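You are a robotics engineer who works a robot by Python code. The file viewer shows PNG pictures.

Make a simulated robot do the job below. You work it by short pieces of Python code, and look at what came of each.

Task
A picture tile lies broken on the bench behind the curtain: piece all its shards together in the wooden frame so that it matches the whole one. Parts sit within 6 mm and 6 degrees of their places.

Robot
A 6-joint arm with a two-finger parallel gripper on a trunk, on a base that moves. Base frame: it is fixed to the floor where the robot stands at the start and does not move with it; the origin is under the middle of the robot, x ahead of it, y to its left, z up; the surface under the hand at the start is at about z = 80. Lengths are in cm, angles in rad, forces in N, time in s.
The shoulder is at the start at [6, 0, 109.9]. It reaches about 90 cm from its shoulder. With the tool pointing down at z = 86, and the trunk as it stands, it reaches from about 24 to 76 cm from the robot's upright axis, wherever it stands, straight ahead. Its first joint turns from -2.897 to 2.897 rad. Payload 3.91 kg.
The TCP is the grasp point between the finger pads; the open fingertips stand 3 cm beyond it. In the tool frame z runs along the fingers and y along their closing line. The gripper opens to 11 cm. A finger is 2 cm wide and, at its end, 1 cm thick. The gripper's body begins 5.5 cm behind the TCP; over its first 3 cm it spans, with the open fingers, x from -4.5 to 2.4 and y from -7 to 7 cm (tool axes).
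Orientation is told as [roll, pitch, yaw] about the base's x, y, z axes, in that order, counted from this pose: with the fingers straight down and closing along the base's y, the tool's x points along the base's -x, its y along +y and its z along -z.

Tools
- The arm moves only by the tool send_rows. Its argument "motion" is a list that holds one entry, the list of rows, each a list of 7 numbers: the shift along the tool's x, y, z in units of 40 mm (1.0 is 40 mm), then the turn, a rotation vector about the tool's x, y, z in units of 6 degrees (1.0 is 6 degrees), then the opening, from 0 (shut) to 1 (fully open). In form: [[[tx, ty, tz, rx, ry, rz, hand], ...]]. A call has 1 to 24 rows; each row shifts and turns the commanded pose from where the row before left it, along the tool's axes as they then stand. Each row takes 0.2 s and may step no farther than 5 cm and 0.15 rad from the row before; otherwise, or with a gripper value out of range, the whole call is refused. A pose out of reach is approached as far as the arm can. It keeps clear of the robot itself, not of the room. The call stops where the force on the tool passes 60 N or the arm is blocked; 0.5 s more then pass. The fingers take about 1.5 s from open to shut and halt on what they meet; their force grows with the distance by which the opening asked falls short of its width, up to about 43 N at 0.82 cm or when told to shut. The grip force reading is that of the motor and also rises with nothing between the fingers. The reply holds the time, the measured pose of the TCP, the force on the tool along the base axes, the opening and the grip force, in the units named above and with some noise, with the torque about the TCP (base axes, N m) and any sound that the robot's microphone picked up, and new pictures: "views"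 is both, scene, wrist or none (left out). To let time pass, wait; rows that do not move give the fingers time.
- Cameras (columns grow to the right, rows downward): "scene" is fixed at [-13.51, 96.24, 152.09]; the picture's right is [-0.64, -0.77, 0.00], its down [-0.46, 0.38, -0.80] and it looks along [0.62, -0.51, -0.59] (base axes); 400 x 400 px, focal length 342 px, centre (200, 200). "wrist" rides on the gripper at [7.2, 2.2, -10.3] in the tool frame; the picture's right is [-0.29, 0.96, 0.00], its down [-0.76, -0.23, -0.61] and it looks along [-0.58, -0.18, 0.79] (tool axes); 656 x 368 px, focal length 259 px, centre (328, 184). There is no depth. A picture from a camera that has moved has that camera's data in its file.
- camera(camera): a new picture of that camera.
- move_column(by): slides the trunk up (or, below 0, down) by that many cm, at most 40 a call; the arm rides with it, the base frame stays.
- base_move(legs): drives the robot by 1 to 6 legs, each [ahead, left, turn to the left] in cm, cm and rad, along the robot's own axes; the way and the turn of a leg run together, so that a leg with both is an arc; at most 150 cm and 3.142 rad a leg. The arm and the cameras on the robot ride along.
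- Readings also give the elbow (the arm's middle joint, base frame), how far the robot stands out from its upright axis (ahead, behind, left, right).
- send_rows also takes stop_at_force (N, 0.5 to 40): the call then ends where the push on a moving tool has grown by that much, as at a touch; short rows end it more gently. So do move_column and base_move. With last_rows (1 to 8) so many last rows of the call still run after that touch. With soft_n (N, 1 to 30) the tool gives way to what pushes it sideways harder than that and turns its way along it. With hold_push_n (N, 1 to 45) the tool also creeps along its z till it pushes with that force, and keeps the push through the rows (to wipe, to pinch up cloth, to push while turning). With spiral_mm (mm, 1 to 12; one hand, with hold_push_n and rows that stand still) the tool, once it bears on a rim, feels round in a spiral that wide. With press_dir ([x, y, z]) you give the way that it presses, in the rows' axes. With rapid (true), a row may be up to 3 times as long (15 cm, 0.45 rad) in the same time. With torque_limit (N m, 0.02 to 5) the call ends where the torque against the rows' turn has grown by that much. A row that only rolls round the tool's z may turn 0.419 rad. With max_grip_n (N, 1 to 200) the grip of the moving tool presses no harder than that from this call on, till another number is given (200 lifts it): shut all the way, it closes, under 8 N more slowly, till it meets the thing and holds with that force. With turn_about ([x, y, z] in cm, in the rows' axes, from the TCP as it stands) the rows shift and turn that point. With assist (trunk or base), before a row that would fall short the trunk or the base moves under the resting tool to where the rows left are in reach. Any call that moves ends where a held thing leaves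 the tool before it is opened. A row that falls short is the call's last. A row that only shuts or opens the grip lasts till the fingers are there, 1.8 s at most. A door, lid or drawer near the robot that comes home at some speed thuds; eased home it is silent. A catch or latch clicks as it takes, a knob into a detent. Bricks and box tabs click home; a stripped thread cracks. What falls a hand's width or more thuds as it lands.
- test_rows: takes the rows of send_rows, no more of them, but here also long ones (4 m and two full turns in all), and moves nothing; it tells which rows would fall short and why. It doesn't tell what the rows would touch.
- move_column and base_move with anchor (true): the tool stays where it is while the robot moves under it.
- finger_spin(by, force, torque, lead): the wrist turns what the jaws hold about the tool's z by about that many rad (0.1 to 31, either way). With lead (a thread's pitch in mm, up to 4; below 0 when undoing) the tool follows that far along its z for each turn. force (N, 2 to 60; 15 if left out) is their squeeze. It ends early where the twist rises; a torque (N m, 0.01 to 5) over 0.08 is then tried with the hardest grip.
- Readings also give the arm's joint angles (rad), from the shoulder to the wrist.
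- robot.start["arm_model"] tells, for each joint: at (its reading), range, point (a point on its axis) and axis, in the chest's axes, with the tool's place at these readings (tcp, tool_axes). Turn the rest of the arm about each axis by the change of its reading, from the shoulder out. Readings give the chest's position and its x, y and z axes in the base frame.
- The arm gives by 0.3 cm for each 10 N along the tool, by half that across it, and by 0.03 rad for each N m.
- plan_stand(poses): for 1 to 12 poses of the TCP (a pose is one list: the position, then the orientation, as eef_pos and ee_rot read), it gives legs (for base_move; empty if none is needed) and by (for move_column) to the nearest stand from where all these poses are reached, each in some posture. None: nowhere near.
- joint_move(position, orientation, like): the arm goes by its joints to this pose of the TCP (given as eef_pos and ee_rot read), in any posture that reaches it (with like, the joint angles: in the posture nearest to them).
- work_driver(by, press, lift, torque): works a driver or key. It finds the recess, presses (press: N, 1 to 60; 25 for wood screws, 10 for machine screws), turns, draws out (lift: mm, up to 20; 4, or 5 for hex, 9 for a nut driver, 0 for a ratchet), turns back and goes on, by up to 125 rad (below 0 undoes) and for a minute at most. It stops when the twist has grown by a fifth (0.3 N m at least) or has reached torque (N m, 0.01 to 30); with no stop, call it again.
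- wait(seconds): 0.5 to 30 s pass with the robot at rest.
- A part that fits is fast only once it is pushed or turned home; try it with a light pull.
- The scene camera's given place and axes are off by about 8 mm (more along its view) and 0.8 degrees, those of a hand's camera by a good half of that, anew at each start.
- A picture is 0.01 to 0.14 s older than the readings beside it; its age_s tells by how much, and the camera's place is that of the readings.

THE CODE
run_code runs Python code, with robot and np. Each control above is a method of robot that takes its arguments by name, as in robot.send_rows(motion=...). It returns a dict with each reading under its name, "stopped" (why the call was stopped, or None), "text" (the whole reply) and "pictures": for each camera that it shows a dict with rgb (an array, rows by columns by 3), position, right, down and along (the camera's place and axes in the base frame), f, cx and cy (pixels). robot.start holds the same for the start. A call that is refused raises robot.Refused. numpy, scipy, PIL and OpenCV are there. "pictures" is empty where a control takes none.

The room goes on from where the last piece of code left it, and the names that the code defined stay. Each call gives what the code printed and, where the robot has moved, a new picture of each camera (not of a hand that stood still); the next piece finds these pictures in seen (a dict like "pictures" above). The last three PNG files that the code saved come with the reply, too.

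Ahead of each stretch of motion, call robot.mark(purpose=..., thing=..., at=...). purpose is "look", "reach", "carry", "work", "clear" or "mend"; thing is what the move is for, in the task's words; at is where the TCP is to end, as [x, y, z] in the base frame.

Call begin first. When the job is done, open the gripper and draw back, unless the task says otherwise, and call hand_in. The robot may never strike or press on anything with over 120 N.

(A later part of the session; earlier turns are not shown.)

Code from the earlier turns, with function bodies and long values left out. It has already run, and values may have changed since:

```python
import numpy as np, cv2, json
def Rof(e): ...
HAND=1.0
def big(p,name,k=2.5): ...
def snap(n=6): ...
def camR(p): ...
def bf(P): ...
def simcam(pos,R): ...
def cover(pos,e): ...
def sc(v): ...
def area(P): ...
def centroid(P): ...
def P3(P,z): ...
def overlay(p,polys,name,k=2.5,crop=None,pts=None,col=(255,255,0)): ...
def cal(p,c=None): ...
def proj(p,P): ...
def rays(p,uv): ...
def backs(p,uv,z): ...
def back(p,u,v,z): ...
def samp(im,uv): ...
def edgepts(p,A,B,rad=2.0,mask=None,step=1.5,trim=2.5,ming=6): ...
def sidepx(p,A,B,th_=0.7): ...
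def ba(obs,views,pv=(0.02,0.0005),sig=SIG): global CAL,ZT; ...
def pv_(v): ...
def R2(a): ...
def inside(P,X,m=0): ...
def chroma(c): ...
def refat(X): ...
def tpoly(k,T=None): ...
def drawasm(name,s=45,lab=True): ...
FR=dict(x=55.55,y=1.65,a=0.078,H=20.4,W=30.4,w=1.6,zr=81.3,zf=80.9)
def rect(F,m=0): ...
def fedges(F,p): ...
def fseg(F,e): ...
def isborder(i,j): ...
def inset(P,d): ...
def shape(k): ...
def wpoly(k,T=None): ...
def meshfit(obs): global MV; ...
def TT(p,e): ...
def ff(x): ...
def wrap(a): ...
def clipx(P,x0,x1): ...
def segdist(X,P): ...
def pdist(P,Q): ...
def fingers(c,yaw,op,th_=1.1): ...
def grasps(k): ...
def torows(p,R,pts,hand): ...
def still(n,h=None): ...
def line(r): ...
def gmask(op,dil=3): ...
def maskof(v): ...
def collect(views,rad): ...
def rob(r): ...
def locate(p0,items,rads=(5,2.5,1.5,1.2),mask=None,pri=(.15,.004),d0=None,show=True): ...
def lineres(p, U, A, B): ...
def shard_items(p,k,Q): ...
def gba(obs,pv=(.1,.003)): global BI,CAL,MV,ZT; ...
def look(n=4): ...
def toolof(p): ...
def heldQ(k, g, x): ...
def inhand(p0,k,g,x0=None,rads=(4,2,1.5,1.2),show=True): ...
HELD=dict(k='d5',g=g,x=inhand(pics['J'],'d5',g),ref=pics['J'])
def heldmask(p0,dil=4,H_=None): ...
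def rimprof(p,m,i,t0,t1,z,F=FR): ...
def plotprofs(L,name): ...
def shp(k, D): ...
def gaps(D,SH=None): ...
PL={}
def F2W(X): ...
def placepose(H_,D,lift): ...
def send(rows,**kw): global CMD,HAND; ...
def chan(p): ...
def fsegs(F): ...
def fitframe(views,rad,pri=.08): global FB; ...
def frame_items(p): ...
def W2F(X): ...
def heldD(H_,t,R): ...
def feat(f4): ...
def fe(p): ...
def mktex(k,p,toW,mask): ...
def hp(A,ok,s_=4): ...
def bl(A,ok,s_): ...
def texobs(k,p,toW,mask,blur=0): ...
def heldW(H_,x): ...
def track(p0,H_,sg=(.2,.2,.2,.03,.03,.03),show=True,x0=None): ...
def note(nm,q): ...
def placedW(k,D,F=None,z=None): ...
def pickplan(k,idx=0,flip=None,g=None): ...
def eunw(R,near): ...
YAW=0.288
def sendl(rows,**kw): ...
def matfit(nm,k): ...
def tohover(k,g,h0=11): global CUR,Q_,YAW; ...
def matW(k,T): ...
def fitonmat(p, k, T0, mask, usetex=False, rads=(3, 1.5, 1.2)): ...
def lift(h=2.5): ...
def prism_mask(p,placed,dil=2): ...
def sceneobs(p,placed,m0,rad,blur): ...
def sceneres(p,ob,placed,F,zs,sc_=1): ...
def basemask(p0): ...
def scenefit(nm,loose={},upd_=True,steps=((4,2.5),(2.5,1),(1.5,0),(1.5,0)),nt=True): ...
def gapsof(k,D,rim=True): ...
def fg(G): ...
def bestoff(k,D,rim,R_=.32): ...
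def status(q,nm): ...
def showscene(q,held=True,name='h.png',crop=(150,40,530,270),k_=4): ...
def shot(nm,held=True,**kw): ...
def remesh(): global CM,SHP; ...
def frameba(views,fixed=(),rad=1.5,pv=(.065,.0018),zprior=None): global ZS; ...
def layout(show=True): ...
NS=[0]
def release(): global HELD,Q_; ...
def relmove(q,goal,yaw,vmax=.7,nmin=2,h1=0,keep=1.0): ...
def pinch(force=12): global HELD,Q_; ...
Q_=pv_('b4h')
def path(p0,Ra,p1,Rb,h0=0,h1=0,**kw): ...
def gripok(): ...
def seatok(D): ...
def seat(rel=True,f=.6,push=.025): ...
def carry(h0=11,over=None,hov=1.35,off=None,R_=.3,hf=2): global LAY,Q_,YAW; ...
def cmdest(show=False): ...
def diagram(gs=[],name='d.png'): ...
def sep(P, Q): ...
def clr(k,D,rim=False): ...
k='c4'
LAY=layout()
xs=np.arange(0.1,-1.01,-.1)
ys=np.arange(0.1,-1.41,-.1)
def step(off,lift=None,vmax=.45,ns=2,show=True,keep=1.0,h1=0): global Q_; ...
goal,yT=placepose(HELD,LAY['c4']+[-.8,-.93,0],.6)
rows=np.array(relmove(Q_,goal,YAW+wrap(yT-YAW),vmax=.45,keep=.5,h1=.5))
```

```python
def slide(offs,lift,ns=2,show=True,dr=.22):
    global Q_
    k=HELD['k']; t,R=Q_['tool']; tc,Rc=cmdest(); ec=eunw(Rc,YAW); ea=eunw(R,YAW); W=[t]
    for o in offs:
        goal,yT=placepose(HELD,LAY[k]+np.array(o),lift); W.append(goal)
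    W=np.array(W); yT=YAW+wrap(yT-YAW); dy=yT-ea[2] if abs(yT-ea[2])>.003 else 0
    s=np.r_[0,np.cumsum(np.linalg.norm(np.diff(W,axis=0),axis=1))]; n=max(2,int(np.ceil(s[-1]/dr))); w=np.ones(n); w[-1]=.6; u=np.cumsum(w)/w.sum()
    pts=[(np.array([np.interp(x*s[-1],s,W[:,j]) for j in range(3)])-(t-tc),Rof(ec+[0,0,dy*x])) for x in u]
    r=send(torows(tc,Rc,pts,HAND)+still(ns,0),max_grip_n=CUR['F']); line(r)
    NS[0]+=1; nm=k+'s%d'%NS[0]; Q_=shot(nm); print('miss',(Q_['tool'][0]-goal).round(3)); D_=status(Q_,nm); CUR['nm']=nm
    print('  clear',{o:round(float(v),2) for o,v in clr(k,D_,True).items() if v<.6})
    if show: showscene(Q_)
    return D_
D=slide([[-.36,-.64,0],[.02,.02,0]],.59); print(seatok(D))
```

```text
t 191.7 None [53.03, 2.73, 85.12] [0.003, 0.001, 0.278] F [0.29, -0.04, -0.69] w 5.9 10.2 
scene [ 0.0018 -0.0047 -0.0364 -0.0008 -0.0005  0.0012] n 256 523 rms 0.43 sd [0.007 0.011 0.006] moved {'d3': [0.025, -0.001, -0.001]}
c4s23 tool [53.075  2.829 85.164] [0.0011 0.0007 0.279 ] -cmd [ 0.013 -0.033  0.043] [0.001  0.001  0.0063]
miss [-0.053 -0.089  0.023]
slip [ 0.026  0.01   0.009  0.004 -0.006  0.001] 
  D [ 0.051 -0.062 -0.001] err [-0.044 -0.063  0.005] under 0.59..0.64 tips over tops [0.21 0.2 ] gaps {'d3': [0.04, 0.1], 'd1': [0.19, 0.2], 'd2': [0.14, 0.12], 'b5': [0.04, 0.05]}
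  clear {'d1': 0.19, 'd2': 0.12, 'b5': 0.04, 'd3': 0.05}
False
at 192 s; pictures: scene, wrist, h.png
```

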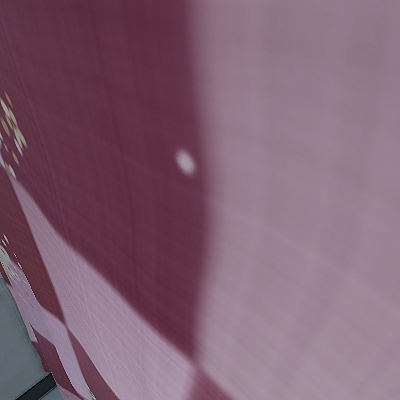

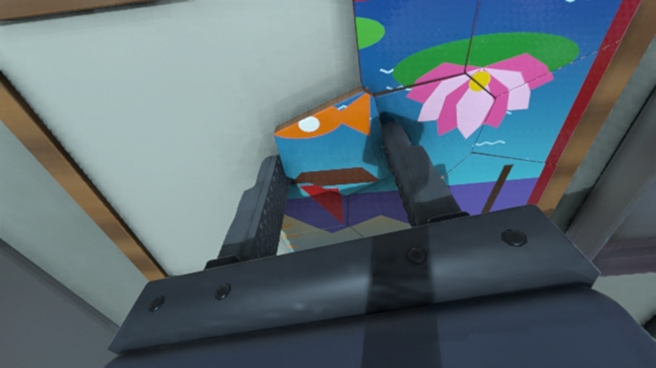

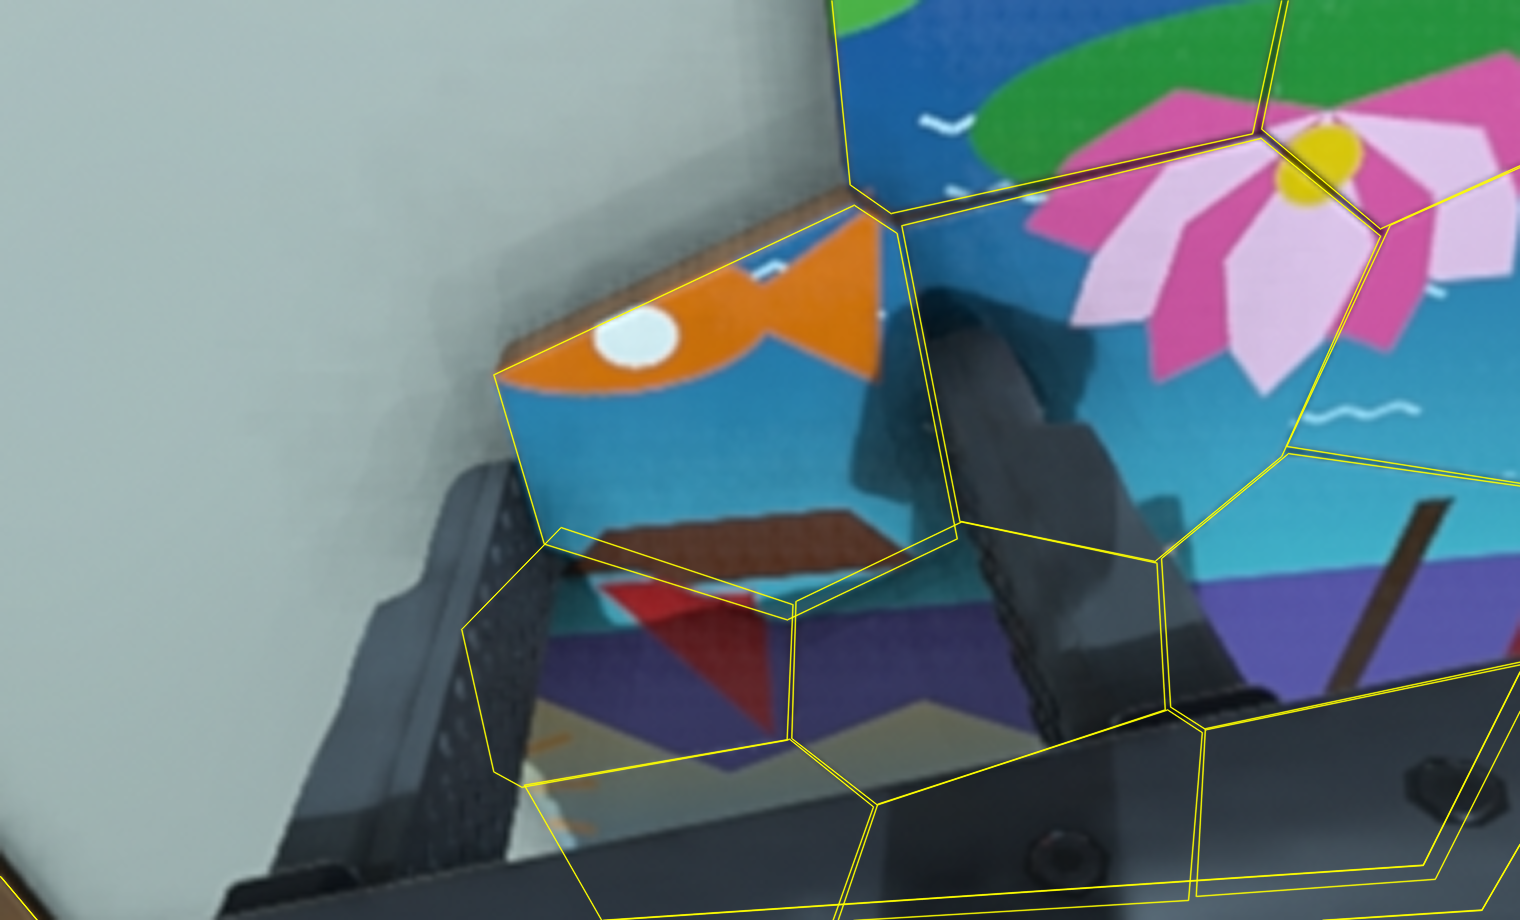

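```python
D=step([.03,.04,0],lift=.57,vmax=.15,show=False)
if seatok(D): release()
else: showscene(Q_)
```

```text
move [ 0.061  0.109 -0.043] -0.0054
t 192.6 None [53.08, 2.74, 85.11] [0.003, 0.001, 0.269] F [0.29, 0.05, -0.31] w 5.9 10.0 
scene [-0.0044  0.0879  0.0157 -0.0004 -0.0001  0.0013] n 254 517 rms 0.43 sd [0.007 0.011 0.006] moved {}
c4s24 tool [53.133  2.913 85.161] [0.002  0.0009 0.2701] -cmd [ 0.009 -0.056  0.077] [0.0019 0.0014 0.0028]
miss [-0.003 -0.025  0.04 ]
slip [ 0.023  0.014  0.02   0.006 -0.007  0.002] 
  D [ 0.116  0.023 -0.01 ] err [ 0.022  0.022 -0.004] under 0.59..0.63 tips over tops [0.21 0.2 ] gaps {'d3': [0.05, 0.08], 'd1': [0.1, 0.09], 'd2': [0.09, 0.03], 'b5': [0.03, 0.04]}
  clear {'d1': 0.09, 'd2': 0.03, 'b5': 0.03, 'd3': 0.05}
t 193.4 None [53.08, 2.74, 85.13] [0.004, 0.003, 0.269] F [-0.17, -0.03, 0.06] w 6.57 0.1 
scene [ 0.0006  0.0929  0.0205 -0.0004 -0.0007  0.0012] n 256 583 rms 0.41 sd [0.007 0.011 0.006] moved {}
c4r tool [53.134  2.92  85.183] [0.0027 0.0016 0.2701] -cmd [ 0.009 -0.047  0.094] [0.0024 0.0022 0.0028]
track [ 0.015  0.009 -0.008  0.007 -0.007  0.004] n 39 rms 0.43 sd [0.061 0.029 0.123 0.032 0.031 0.014]
c4 D [ 0.126  0.03  -0.002] drift [0.01  0.007 0.008] top height [-0.01 -0.01 -0.04 -0.03  0.01  0.03] gaps {'d3': [0.03, 0.09], 'd1': [0.09, 0.09], 'd2': [0.06, 0.04], 'b5': [0.03, 0.05]}
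at 193 s; pictures: scene, wrist, h.png
```

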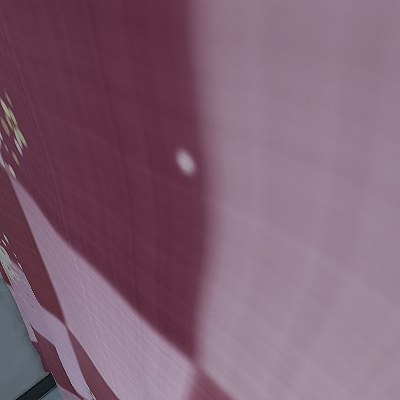

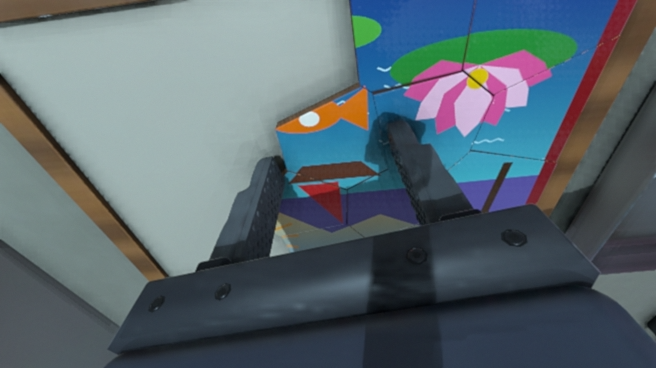

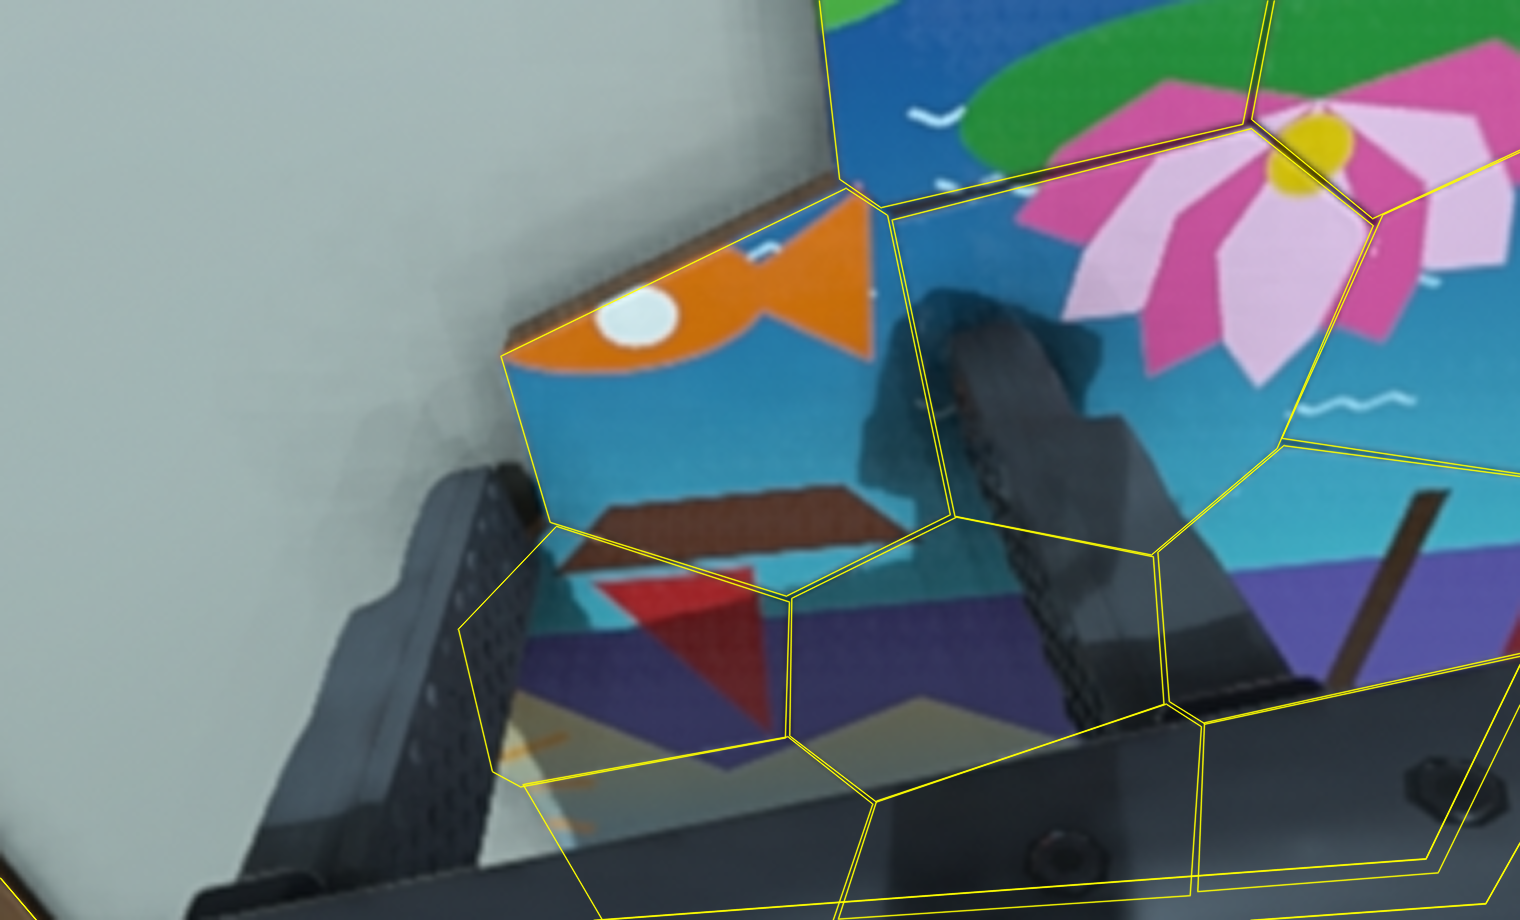

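```python
LAY=layout()
for k in ['a1','a2','b3','c1','b2','d4','c3','a5','b1']:
    for i,g in enumerate(grasps(k)[:4]):
        print(i,'cost %.2f mar %.2f vx %.2f sl %.2f'%(g['cost'],g['mar'],g['vx'],g['sl']),end=' '); pickplan(k,i)
diagram([grasps(k)[i] for k in ['a2','b3','c1','b2'] for i in range(3)])
```

```text
open joints min 0.011 med 0.062; border [0.07, 9.0, 0.12, 0.15]
0 cost 0.32 mar 0.63 vx 0.55 sl 0.00 a1 w 7.39 s 0.25 yS 0.99 yT -2.25 reach 33.9 56.4 clr [(2.31, 'b1'), (2.87, 'a2')]
1 cost 0.69 mar -0.00 vx 0.93 sl 0.02 a1 w 6.90 s 0.00 yS 0.27 yT -2.97 reach 33.6 56.9 clr [(0.68, 'a2'), (5.08, 'b1')]
2 cost 0.69 mar 0.00 vx -0.93 sl 0.02 a1 w 6.90 s 0.00 yS 0.28 yT -2.96 reach 33.6 56.9 clr [(0.67, 'a2'), (5.01, 'b1')]
3 cost 0.82 mar 0.61 vx 1.12 sl 0.00 a1 w 6.04 s 0.80 yS 1.75 yT -1.49 reach 33.0 57.8 clr [(1.75, 'b1'), (4.21, 'a2')]
0 cost 0.25 mar 0.60 vx -0.48 sl 0.00 a2 w 6.30 s -0.15 yS -1.43 yT -1.83 reach 32.1 62.9 clr [(2.6, 'b2'), (3.93, 'a1')]
1 cost 0.51 mar 0.60 vx 0.78 sl 0.00 a2 w 6.39 s 0.45 yS 0.30 yT -0.10 reach 33.0 63.5 clr [(0.69, 'a1'), (5.43, 'b1')]
2 cost 0.53 mar 0.59 vx 0.79 sl 0.00 a2 w 5.95 s 0.45 yS -0.55 yT -0.95 reach 33.1 63.7 clr [(1.55, 'a1'), (3.61, 'b2')]
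3 cost 1.26 mar 0.49 vx 1.42 sl 0.00 a2 w 6.68 s 1.00 yS 1.29 yT 0.89 reach 32.3 63.6 clr [(1.4, 'a1'), (3.1, 'b2')]
0 cost 0.14 mar 0.61 vx 0.37 sl 0.00 b3 w 6.21 s 0.05 yS 0.25 yT -1.49 reach 44.0 62.8 clr [(0.96, 'b2'), (6.29, 'c3')]
1 cost 0.63 mar -0.00 vx -0.93 sl 0.01 b3 w 6.34 s 0.00 yS 1.91 yT 0.17 reach 43.8 62.5 clr [(1.81, 'c3'), (3.72, 'b2')]
2 cost 0.63 mar 0.00 vx 0.93 sl 0.01 b3 w 6.34 s 0.00 yS 1.90 yT 0.16 reach 43.8 62.4 clr [(1.81, 'c3'), (3.74, 'b2')]
3 cost 0.63 mar 0.63 vx 0.90 sl 0.00 b3 w 7.02 s 0.60 yS -0.38 yT -2.12 reach 43.2 61.9 clr [(0.66, 'b2'), (3.9, 'a2')]
0 cost 1.36 mar 0.61 vx 1.72 sl 0.00 c1 w 5.48 s 1.40 yS -0.06 yT -1.49 reach 52.3 69.1 clr [(4.41, 'b1'), (7.07, 'b2')]
1 cost 1.54 mar 0.60 vx -1.93 sl 0.00 c1 w 5.77 s -1.60 yS 1.70 yT 0.27 reach 53.9 71.4 clr [(4.63, 'b1'), (5.23, 'b2')]
2 cost 1.74 mar -0.00 vx -0.93 sl 0.17 c1 w 5.35 s 0.00 yS 0.11 yT -1.32 reach 53.7 70.3 clr [(6.52, 'b1'), (7.79, 'b2')]
3 cost 1.93 mar -0.00 vx 0.93 sl 0.19 c1 w 5.57 s 0.00 yS 1.51 yT 0.08 reach 53.7 70.3 clr [(4.08, 'b1'), (5.7, 'b2')]
0 cost 0.25 mar 0.59 vx 0.49 sl 0.00 b2 w 5.53 s 0.15 yS -0.62 yT -1.83 reach 43.2 68.3 clr [(1.7, 'b3'), (2.29, 'b1')]
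1 cost 0.54 mar 0.63 vx -0.80 sl 0.00 b2 w 6.00 s -0.50 yS 1.48 yT 0.27 reach 42.4 67.3 clr [(2.48, 'a2'), (3.76, 'b3')]
2 cost 0.61 mar 0.59 vx -0.89 sl 0.00 b2 w 5.74 s -0.55 yS -0.11 yT -1.32 reach 43.3 68.1 clr [(1.4, 'b1'), (1.41, 'b3')]
3 cost 2.22 mar -0.04 vx 1.61 sl 0.00 b2 w 6.19 s 0.70 yS 1.23 yT 0.02 reach 42.5 67.4 clr [(2.72, 'a2'), (2.89, 'b3')]
0 cost 0.61 mar 0.00 vx 0.93 sl 0.00 d4 w 6.56 s 0.00 yS 1.73 yT 0.08 reach 66.2 75.0 clr [(7.13, 'c3'), (14.44, 'b3')]
1 cost 0.61 mar -0.00 vx -0.93 sl 0.00 d4 w 6.56 s 0.00 yS 1.73 yT 0.08 reach 66.2 75.0 clr [(7.12, 'c3'), (14.43, 'b3')]
2 cost 1.75 mar 0.63 vx -2.15 sl 0.00 d4 w 5.33 s -1.85 yS 0.49 yT -1.16 reach 64.1 73.3 clr [(6.15, 'c3'), (16.11, 'b3')]
3 cost 1.87 mar 0.59 vx 2.29 sl 0.00 d4 w 5.37 s 1.95 yS 0.16 yT -1.49 reach 63.9 73.1 clr [(5.05, 'c3'), (14.76, 'b3')]
0 cost 0.01 mar 0.89 vx -0.04 sl 0.00 c3 w 5.76 s 0.00 yS -0.44 yT -1.74 reach 53.6 68.1 clr [(2.96, 'b3'), (5.19, 'b2')]
1 cost 0.28 mar 0.61 vx 0.52 sl 0.00 c3 w 5.28 s 0.20 yS 0.39 yT -0.91 reach 54.1 68.7 clr [(6.06, 'b3'), (7.13, 'd4')]
2 cost 0.35 mar 0.53 vx -0.49 sl 0.00 c3 w 6.92 s -0.10 yS 1.20 yT -0.10 reach 54.3 68.8 clr [(2.85, 'b3'), (7.75, 'd4')]
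3 cost 1.09 mar -0.00 vx -0.68 sl 0.06 c3 w 5.29 s 0.25 yS 0.45 yT -0.84 reach 53.6 68.2 clr [(5.39, 'b3'), (7.85, 'd4')]
0 cost 0.90 mar 0.59 vx -1.19 sl 0.00 a5 w 6.81 s -0.85 yS -1.15 yT -1.16 reach 41.1 73.2 clr [(14.24, 'b3'), (19.18, 'c3')]
1 cost 1.13 mar 0.62 vx 1.46 sl 0.00 a5 w 6.96 s 1.15 yS 1.42 yT 1.40 reach 41.5 73.9 clr [(11.4, 'b3'), (17.04, 'c3')]
2 cost 1.36 mar 0.60 vx 1.73 sl 0.00 a5 w 5.76 s 1.40 yS 0.10 yT 0.08 reach 43.4 73.1 clr [(12.62, 'b3'), (17.71, 'a2')]
3 cost 1.85 mar -0.00 vx -0.93 sl 0.18 a5 w 5.60 s 0.00 yS 0.28 yT 0.27 reach 42.2 72.5 clr [(13.07, 'b3'), (17.53, 'a2')]
0 cost 0.01 mar 0.88 vx -0.05 sl 0.00 b1 w 6.13 s 0.00 yS -1.14 yT -0.91 reach 42.1 67.6 clr [(1.3, 'a1'), (3.9, 'b2')]
1 cost 0.97 mar 0.59 vx 1.29 sl 0.00 b1 w 4.60 s 0.95 yS -0.15 yT 0.08 reach 43.6 67.8 clr [(1.55, 'b2'), (5.38, 'a1')]
2 cost 1.13 mar 0.00 vx -0.93 sl 0.08 b1 w 4.58 s 0.00 yS -0.07 yT 0.16 reach 42.7 67.4 clr [(1.43, 'b2'), (4.7, 'a1')]
3 cost 2.54 mar -0.00 vx 2.04 sl 0.00 b1 w 7.33 s 1.15 yS -1.72 yT -1.49 reach 43.1 68.9 clr [(1.56, 'a1'), (3.03, 'c1')]
at 193 s; pictures: d.png
```

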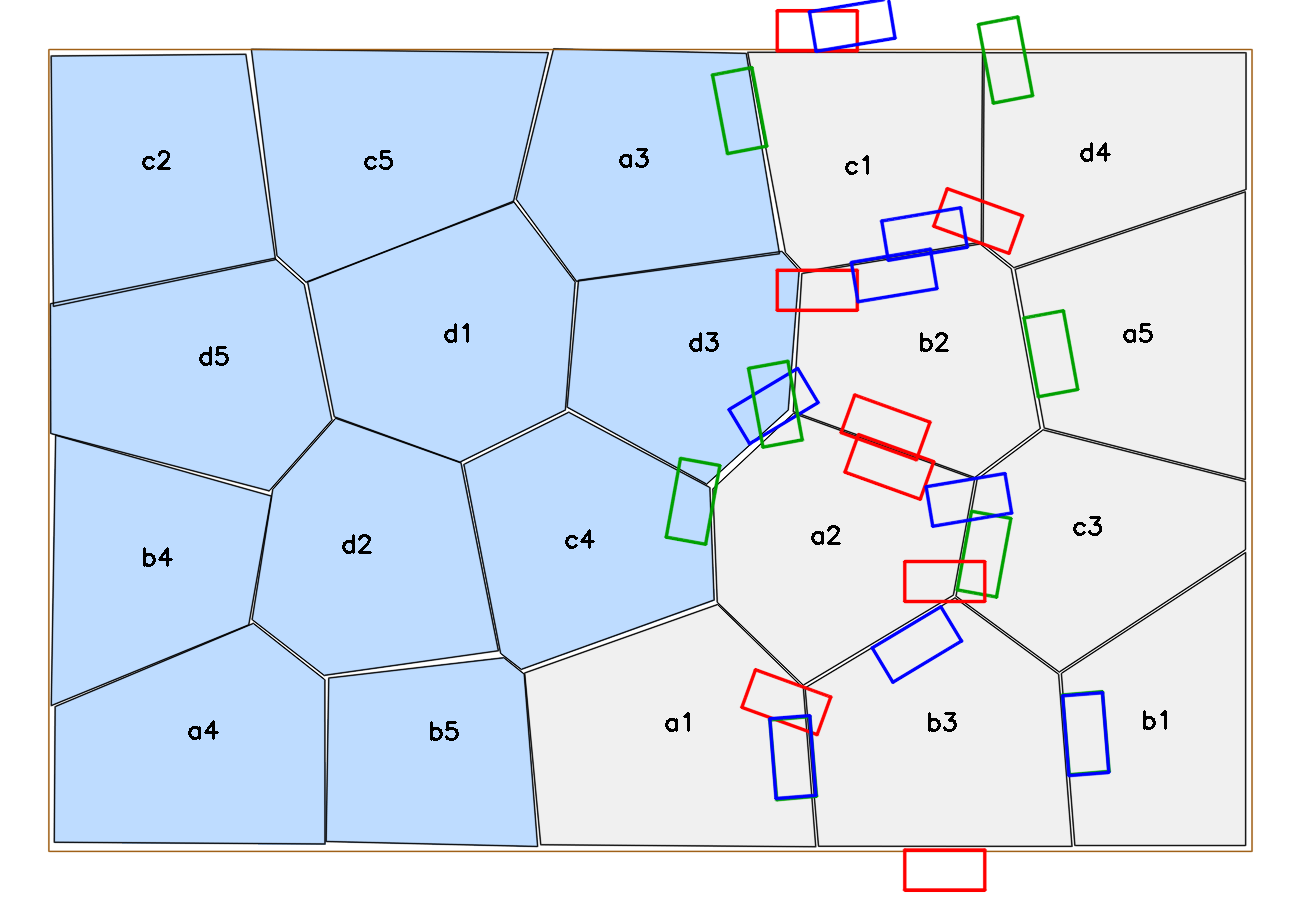

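```python
k='a1'; g=pickplan(k,0); tohover(k,g)
```

```text
a1 w 7.39 s 0.25 yS 0.99 yT -2.25 reach 33.9 56.4 clr [(2.31, 'b1'), (2.87, 'a2')]
t 197.1 None [44.41, 41.62, 85.54] [-0.003, 0.006, 0.984] F [-0.12, 0.1, 0.0] w 8.3 0.1 
locate [-0.0293  0.0069 -0.0331  0.0006  0.0012  0.0005] n 286 rms 0.27 sd [0.0086 0.0079 0.018  0.0007 0.0014 0.001 ]
a1h tool [44.403 41.676 85.454] [-0.0016  0.0046  0.9853] -cmd [ 0.013  0.025 -0.044] [-0.0047  0.0013 -0.0024]
at 197 s; pictures: scene, wrist, h.png
```

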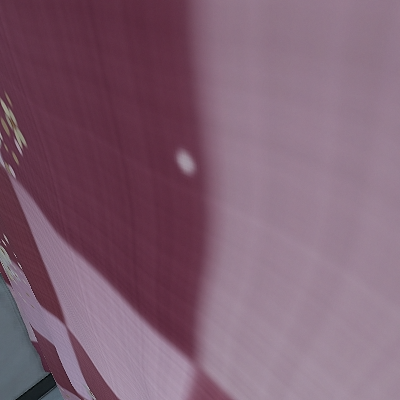

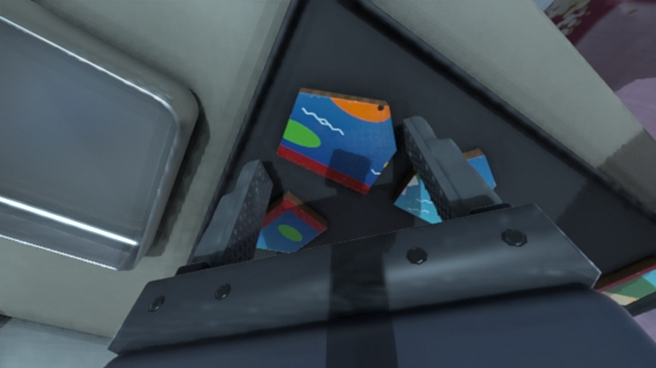

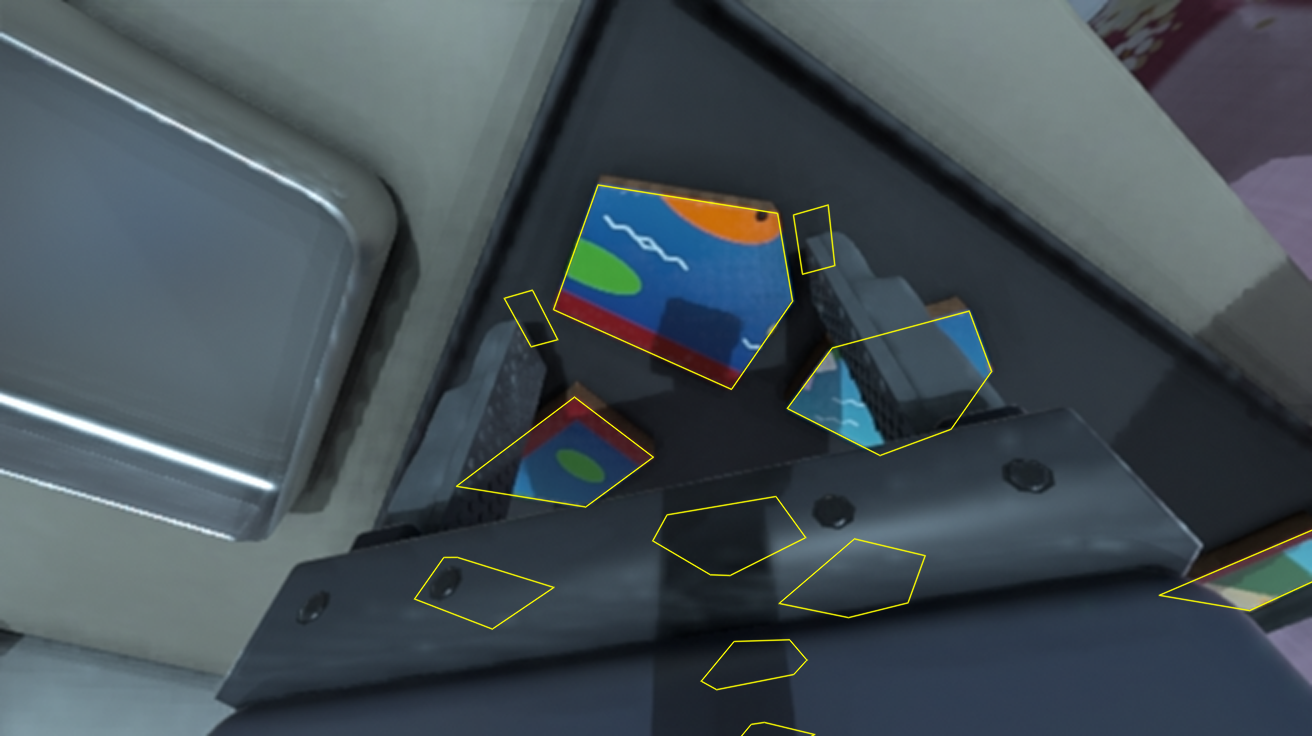

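```python
pinch(13)
if gripok(): carry()
```

```text
on mat shift [ 0.002 -0.001 -0.005] rms 0.2
t 199.5 None [44.39, 41.68, 83.96] [-0.001, 0.002, 0.985] F [0.2, 0.06, 0.4] w 7.32 9.8 
locate [-0.0235 -0.0629 -0.0388  0.0009  0.0003  0.0001] n 61 rms 0.119 sd [0.0305 0.0382 0.0448 0.0011 0.0019 0.0019]
a1g tool [44.446 41.594 83.81 ] [-0.0013  0.001   0.9864] -cmd [ 0.072 -0.082 -0.006] [-0.0016 -0.0005  0.0013]
miss [ 0.071 -0.105  0.014]
on mat shift [ 0.12  -0.139  0.   ] rms 0.27
held [ 0.002 -0.057 -2.704  0.001 -0.001 -0.004] depth 0.3 w model 7.39
track [ 0.004  0.001 -0.005  0.001 -0.001  0.001] n 143 rms 0.34 sd [0.02  0.007 0.035 0.005 0.005 0.003]
open joints min 0.011 med 0.062; border [0.07, 9.0, 0.12, 0.15]
target [ 0.107  0.012 -0.007] {'c4': [0.14, 0.11], 'b5': [0.01, 0.08], 'bot': [0.16, 0.12]} inside [ 0.06 -0.29  0.  ] 0.16 over rim [-0.09 -0.29  0.  ] 0.29 True
t 205.8 None [47.57, 0.35, 86.2] [-0.002, -0.001, -2.258] F [0.15, 0.01, -0.61] w 7.32 9.4 
scene [ 0.095  -0.0628 -0.044  -0.0008  0.0008  0.0014] n 208 287 rms 0.38 sd [0.014 0.013 0.01 ] moved {}
a1a tool [47.698  0.355 86.099] [-0.0021 -0.0039 -2.2561] -cmd [ 0.005 -0.08   0.077] [-0.0016  0.0038 -0.0003]
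slip [ 0.024  0.005 -0.02  -0.001 -0.008  0.002] 
  D [-0.022 -0.589 -0.007] err [-0.129 -0.602 -0.   ] under 1.42..1.46 tips over tops [1.13 1.15] gaps {'c4': [0.45, 0.43], 'b5': [0.61, 0.68], 'bot': [0.04, -0.02]}
at 206 s; pictures: scene, wrist, h.png
```

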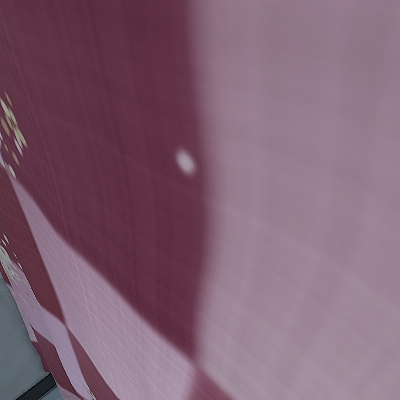

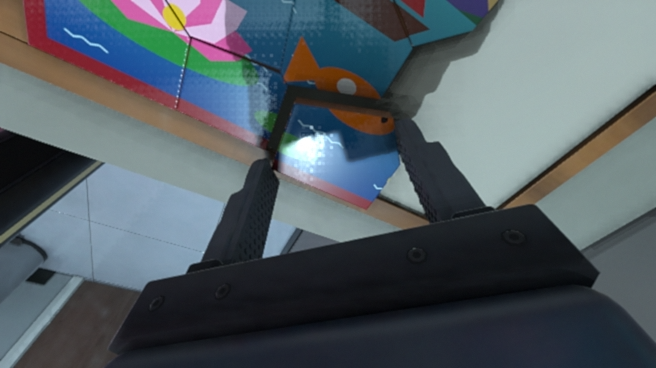

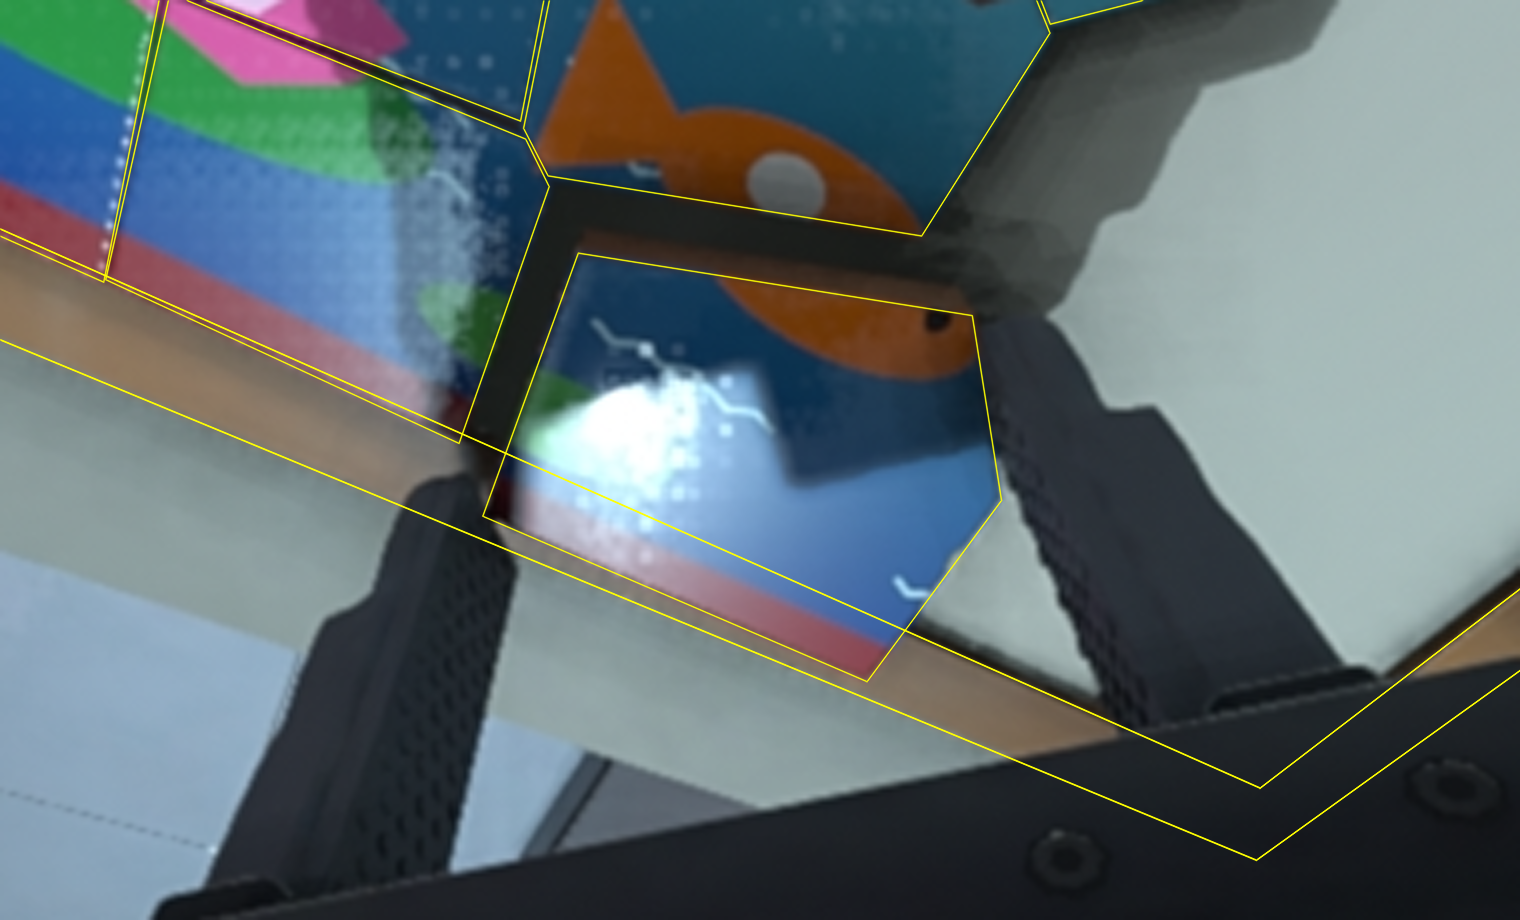

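```python
seat(push=.04)
```

```text
move [ 0.024  0.43  -0.829] 0.0004
t 206.9 None [47.59, 0.77, 85.23] [-0.002, -0.001, -2.256] F [0.25, -0.21, -0.59] w 7.32 10.1 
scene [ 0.114  -0.0012  0.0561 -0.0005  0.0001  0.    ] n 222 326 rms 0.41 sd [0.012 0.012 0.009] moved {}
a1s25 tool [47.783  0.797 85.279] [-0.0021 -0.003  -2.2561] -cmd [ 0.059 -0.026  0.041] [-0.001   0.0034 -0.0005]
miss [0.061 0.013 0.008]
slip [ 0.023  0.004 -0.022 -0.    -0.009  0.003] 
  D [ 0.102 -0.154 -0.007] err [-0.005 -0.166 -0.   ] under 0.60..0.64 tips over tops [0.31 0.33] gaps {'c4': [0.19, 0.17], 'b5': [0.19, 0.26], 'bot': [0.16, 0.11]}
  clear {'b5': 0.19, 'c4': 0.17, 'rim': 0.11}
move [-0.011  0.202 -0.068] 0.0003
t 208.0 None [47.68, 1.01, 85.27] [-0.002, -0.001, -2.256] F [-0.16, -0.39, -0.54] w 7.32 10.2 
scene [ 0.0641 -0.0101  0.0438 -0.0008 -0.0003 -0.0001] n 221 339 rms 0.41 sd [0.012 0.011 0.009] moved {}
a1s26 tool [47.785  0.974 85.263] [-0.0018 -0.003  -2.2562] -cmd [ 0.069 -0.051  0.089] [-0.0011  0.003  -0.0006]
miss [ 0.013 -0.024  0.052]
slip [ 0.022  0.005 -0.02  -0.    -0.008  0.003] 
  D [ 0.12   0.022 -0.008] err [ 0.012  0.01  -0.   ] under 0.59..0.62 tips over tops [0.3  0.31] gaps {'c4': [0.11, 0.09], 'b5': [0.02, 0.08], 'bot': [0.18, 0.13]}
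  clear {'b5': 0.02, 'c4': 0.09, 'rim': 0.13}
t 208.8 None [47.73, 0.93, 85.15] [-0.002, -0.001, -2.256] F [0.07, 0.06, -0.13] w 8.06 0.0 
scene [ 0.0201  0.0074  0.0478 -0.0004  0.     -0.    ] n 210 377 rms 0.39 sd [0.012 0.011 0.009] moved {}
a1r tool [47.765  0.975 85.181] [-0.0027 -0.0028 -2.2561] -cmd [ 0.046 -0.048  0.006] [-0.0003  0.0033 -0.0005]
track [ 0.054  0.009 -0.06  -0.009 -0.008  0.002] n 38 rms 0.35 sd [0.048 0.014 0.083 0.017 0.013 0.006]
a1 D [ 0.117  0.045 -0.014] drift [-0.002  0.023 -0.007] top height [-0.03 -0.03 -0.08 -0.1  -0.08] gaps {'c4': [0.11, 0.06], 'b5': [0.02, 0.04], 'bot': [0.2, 0.1]}
at 209 s; pictures: scene, wrist, h.png
```

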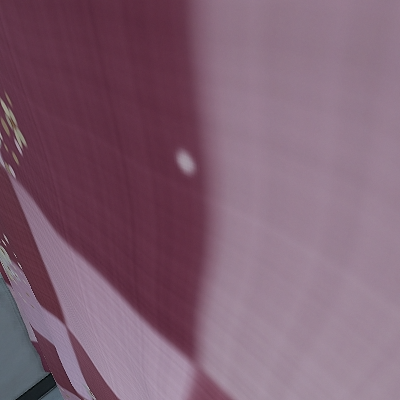

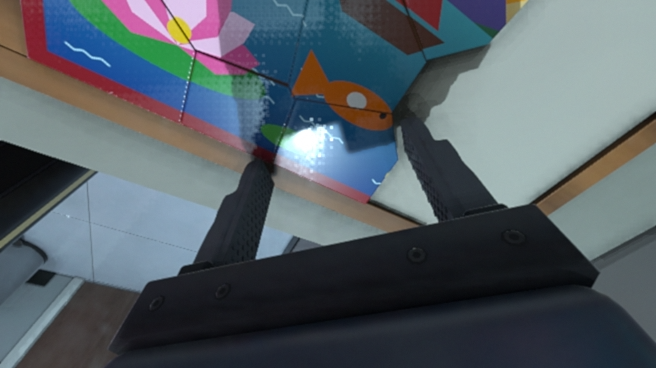

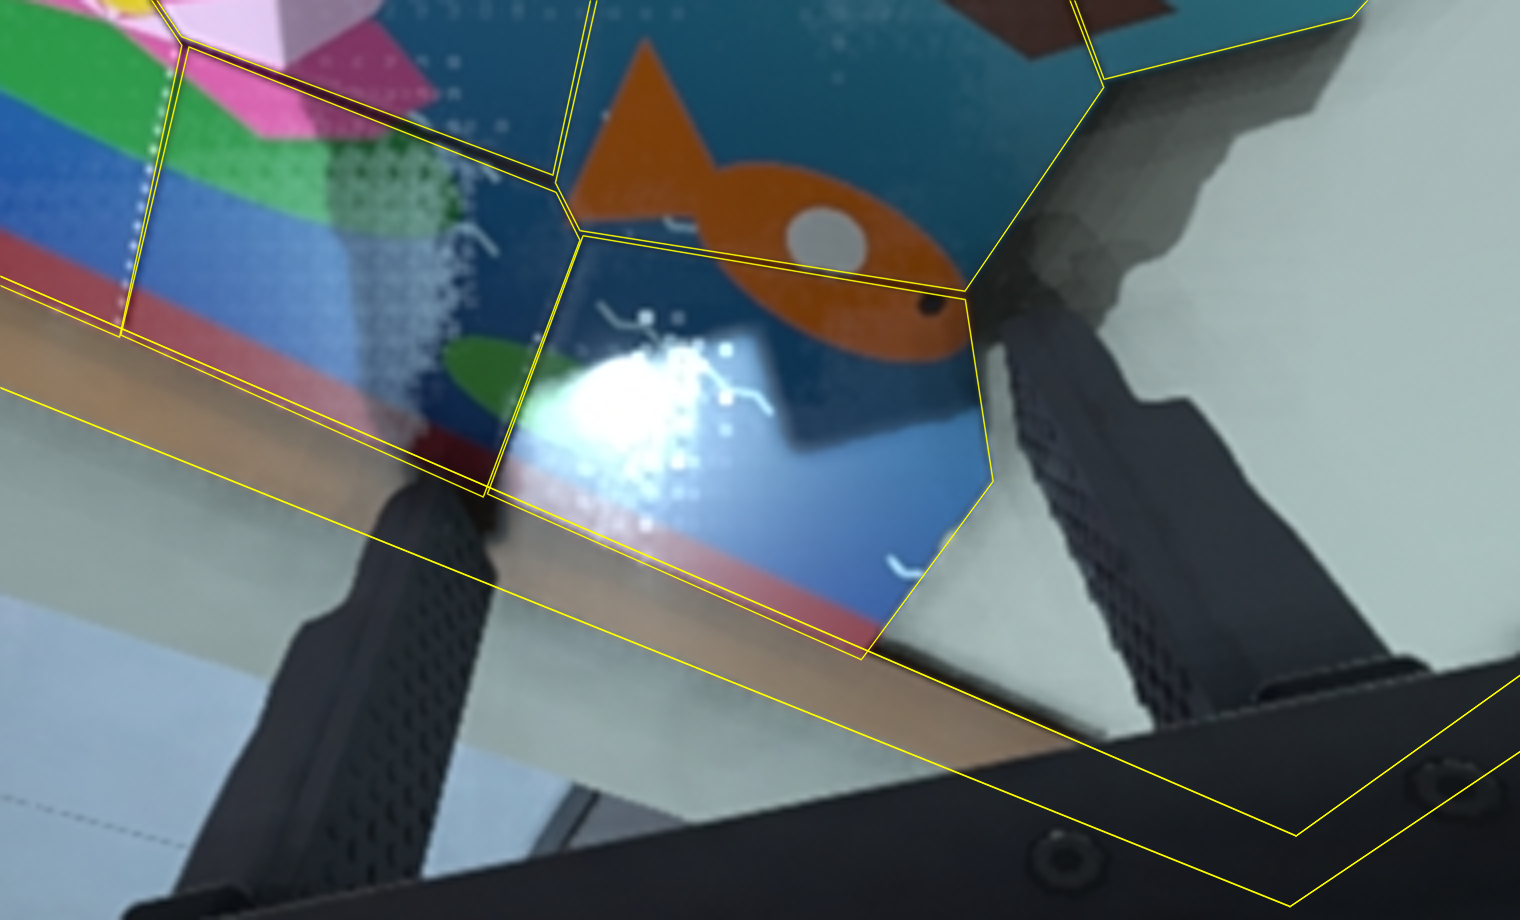

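```python
k='a2'; g=pickplan(k,0); tohover(k,g)
```

```text
a2 w 6.30 s -0.15 yS -1.43 yT -1.83 reach 32.2 63.0 clr [(2.6, 'b2'), (5.34, 'b3')]
t 212.5 None [41.8, 50.65, 85.57] [0.003, -0.003, -1.435] F [-0.13, 0.33, -0.04] w 7.45 0.1 
locate [ 0.0681  0.0625 -0.0097 -0.0017  0.001   0.0017] n 376 rms 0.301 sd [0.0058 0.0094 0.0113 0.0011 0.0008 0.0006]
a2h tool [41.94  50.79  85.613] [ 0.0005 -0.005  -1.4318] -cmd [0.042 0.177 0.115] [-0.0048 -0.0011  0.0017]
at 212 s; pictures: scene, wrist, h.png
```

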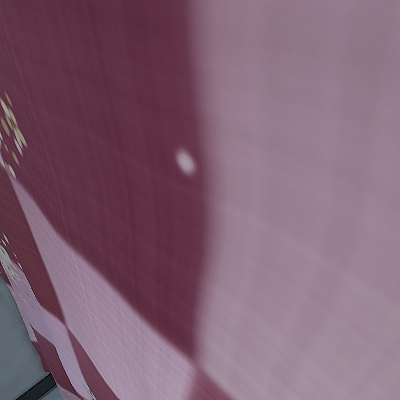

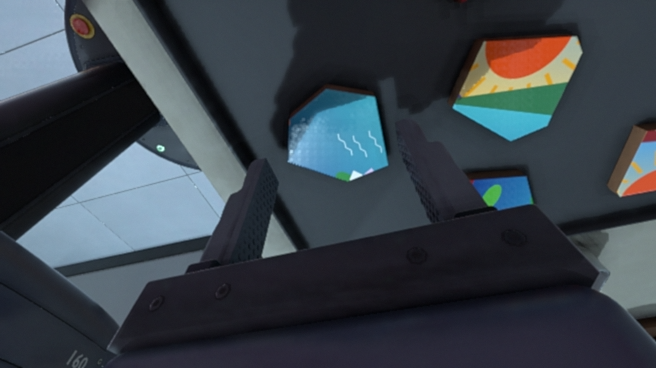

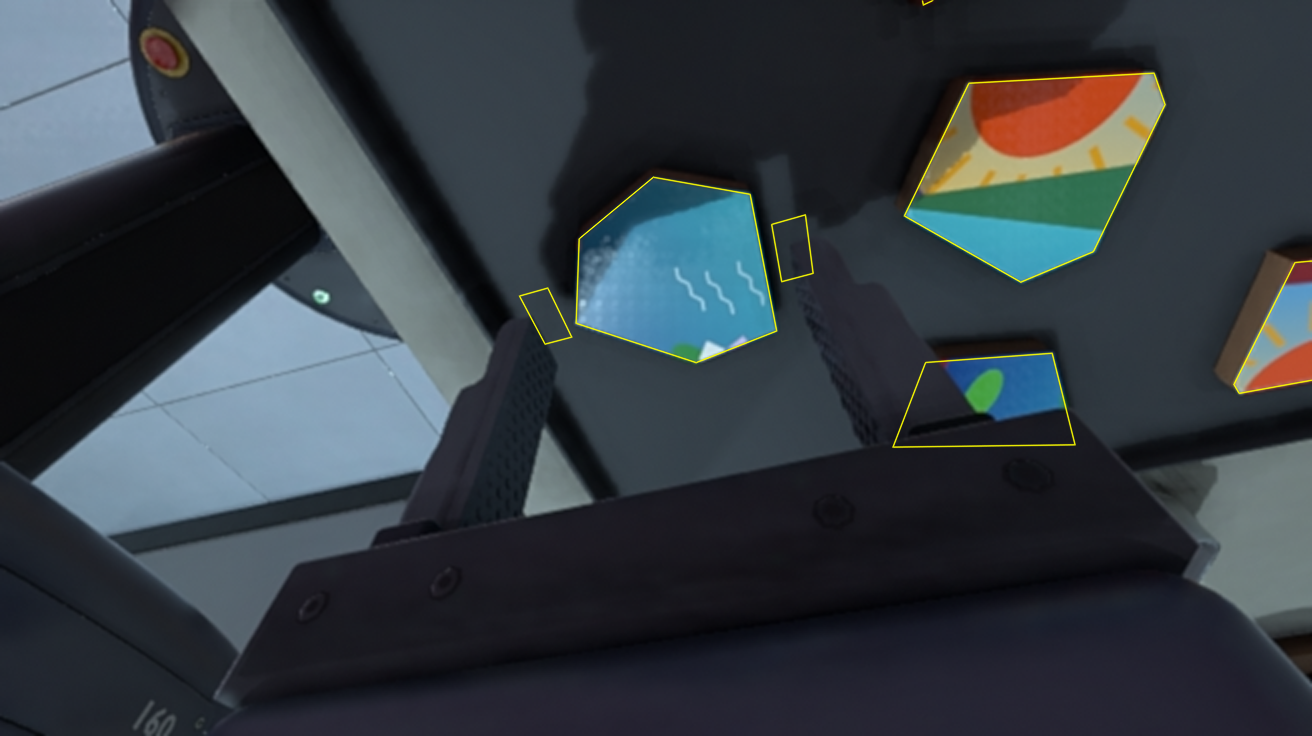

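```python
pinch()
if gripok(): carry(R_=.36)
```

```text
on mat shift [-0.005  0.001  0.   ] rms 0.24
t 215.7 None [41.76, 50.45, 83.75] [0.001, -0.002, -1.433] F [-0.07, -0.11, 0.15] w 6.27 11.1 
locate [ 0.1462  0.0957 -0.0094 -0.0002 -0.0003  0.0005] n 232 rms 0.22 sd [0.0097 0.0124 0.0225 0.0012 0.0013 0.0009]
a2g tool [41.893 50.583 83.801] [ 0.0005 -0.0026 -1.4319] -cmd [0.003 0.071 0.05 ] [-0.0026 -0.0009  0.0032]
miss [-0.018  0.003  0.004]
on mat shift [-0.063 -0.035 -0.   ] rms 0.28
held [ 0.024 -0.052 -2.694 -0.001  0.003 -0.002] depth 0.31 w model 6.3
track [-0.005  0.002  0.01  -0.    -0.002  0.   ] n 60 rms 0.29 sd [0.029 0.005 0.044 0.007 0.007 0.003]
open joints min 0.037 med 0.060; border [0.07, 9.0, 0.12, 0.15]
target [ 0.066  0.06  -0.003] {'d3': [0.11, 0.14], 'c4': [0.07, 0.07], 'a1': [0.04, 0.07]} inside [ 0.03 -0.36  0.  ] 0.31 over rim [ 0.03 -0.36  0.  ] 0.31 False
t 219.9 None [52.9, -3.89, 86.05] [-0.002, 0.0, -1.831] F [0.15, 0.03, -0.87] w 6.27 10.9 
scene [ 0.0056 -0.0272 -0.0156 -0.0016 -0.001  -0.0009] n 225 199 rms 0.32 sd [0.014 0.013 0.009] moved {}
a2a tool [52.887 -3.906 86.025] [ 0.0008 -0.0022 -1.8318] -cmd [-0.007 -0.059  0.02 ] [-0.0022 -0.0003  0.0027]
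slip [-0.012  0.     0.021 -0.004  0.    -0.   ] 
  D [ 0.117 -0.745 -0.   ] err [ 0.051 -0.805  0.003] under 1.37..1.37 tips over tops [1.07 1.06] gaps {'d3': [0.62, 0.65], 'c4': [0.87, 0.88], 'a1': [0.64, 0.68]}
at 220 s; pictures: scene, wrist, h.png
```

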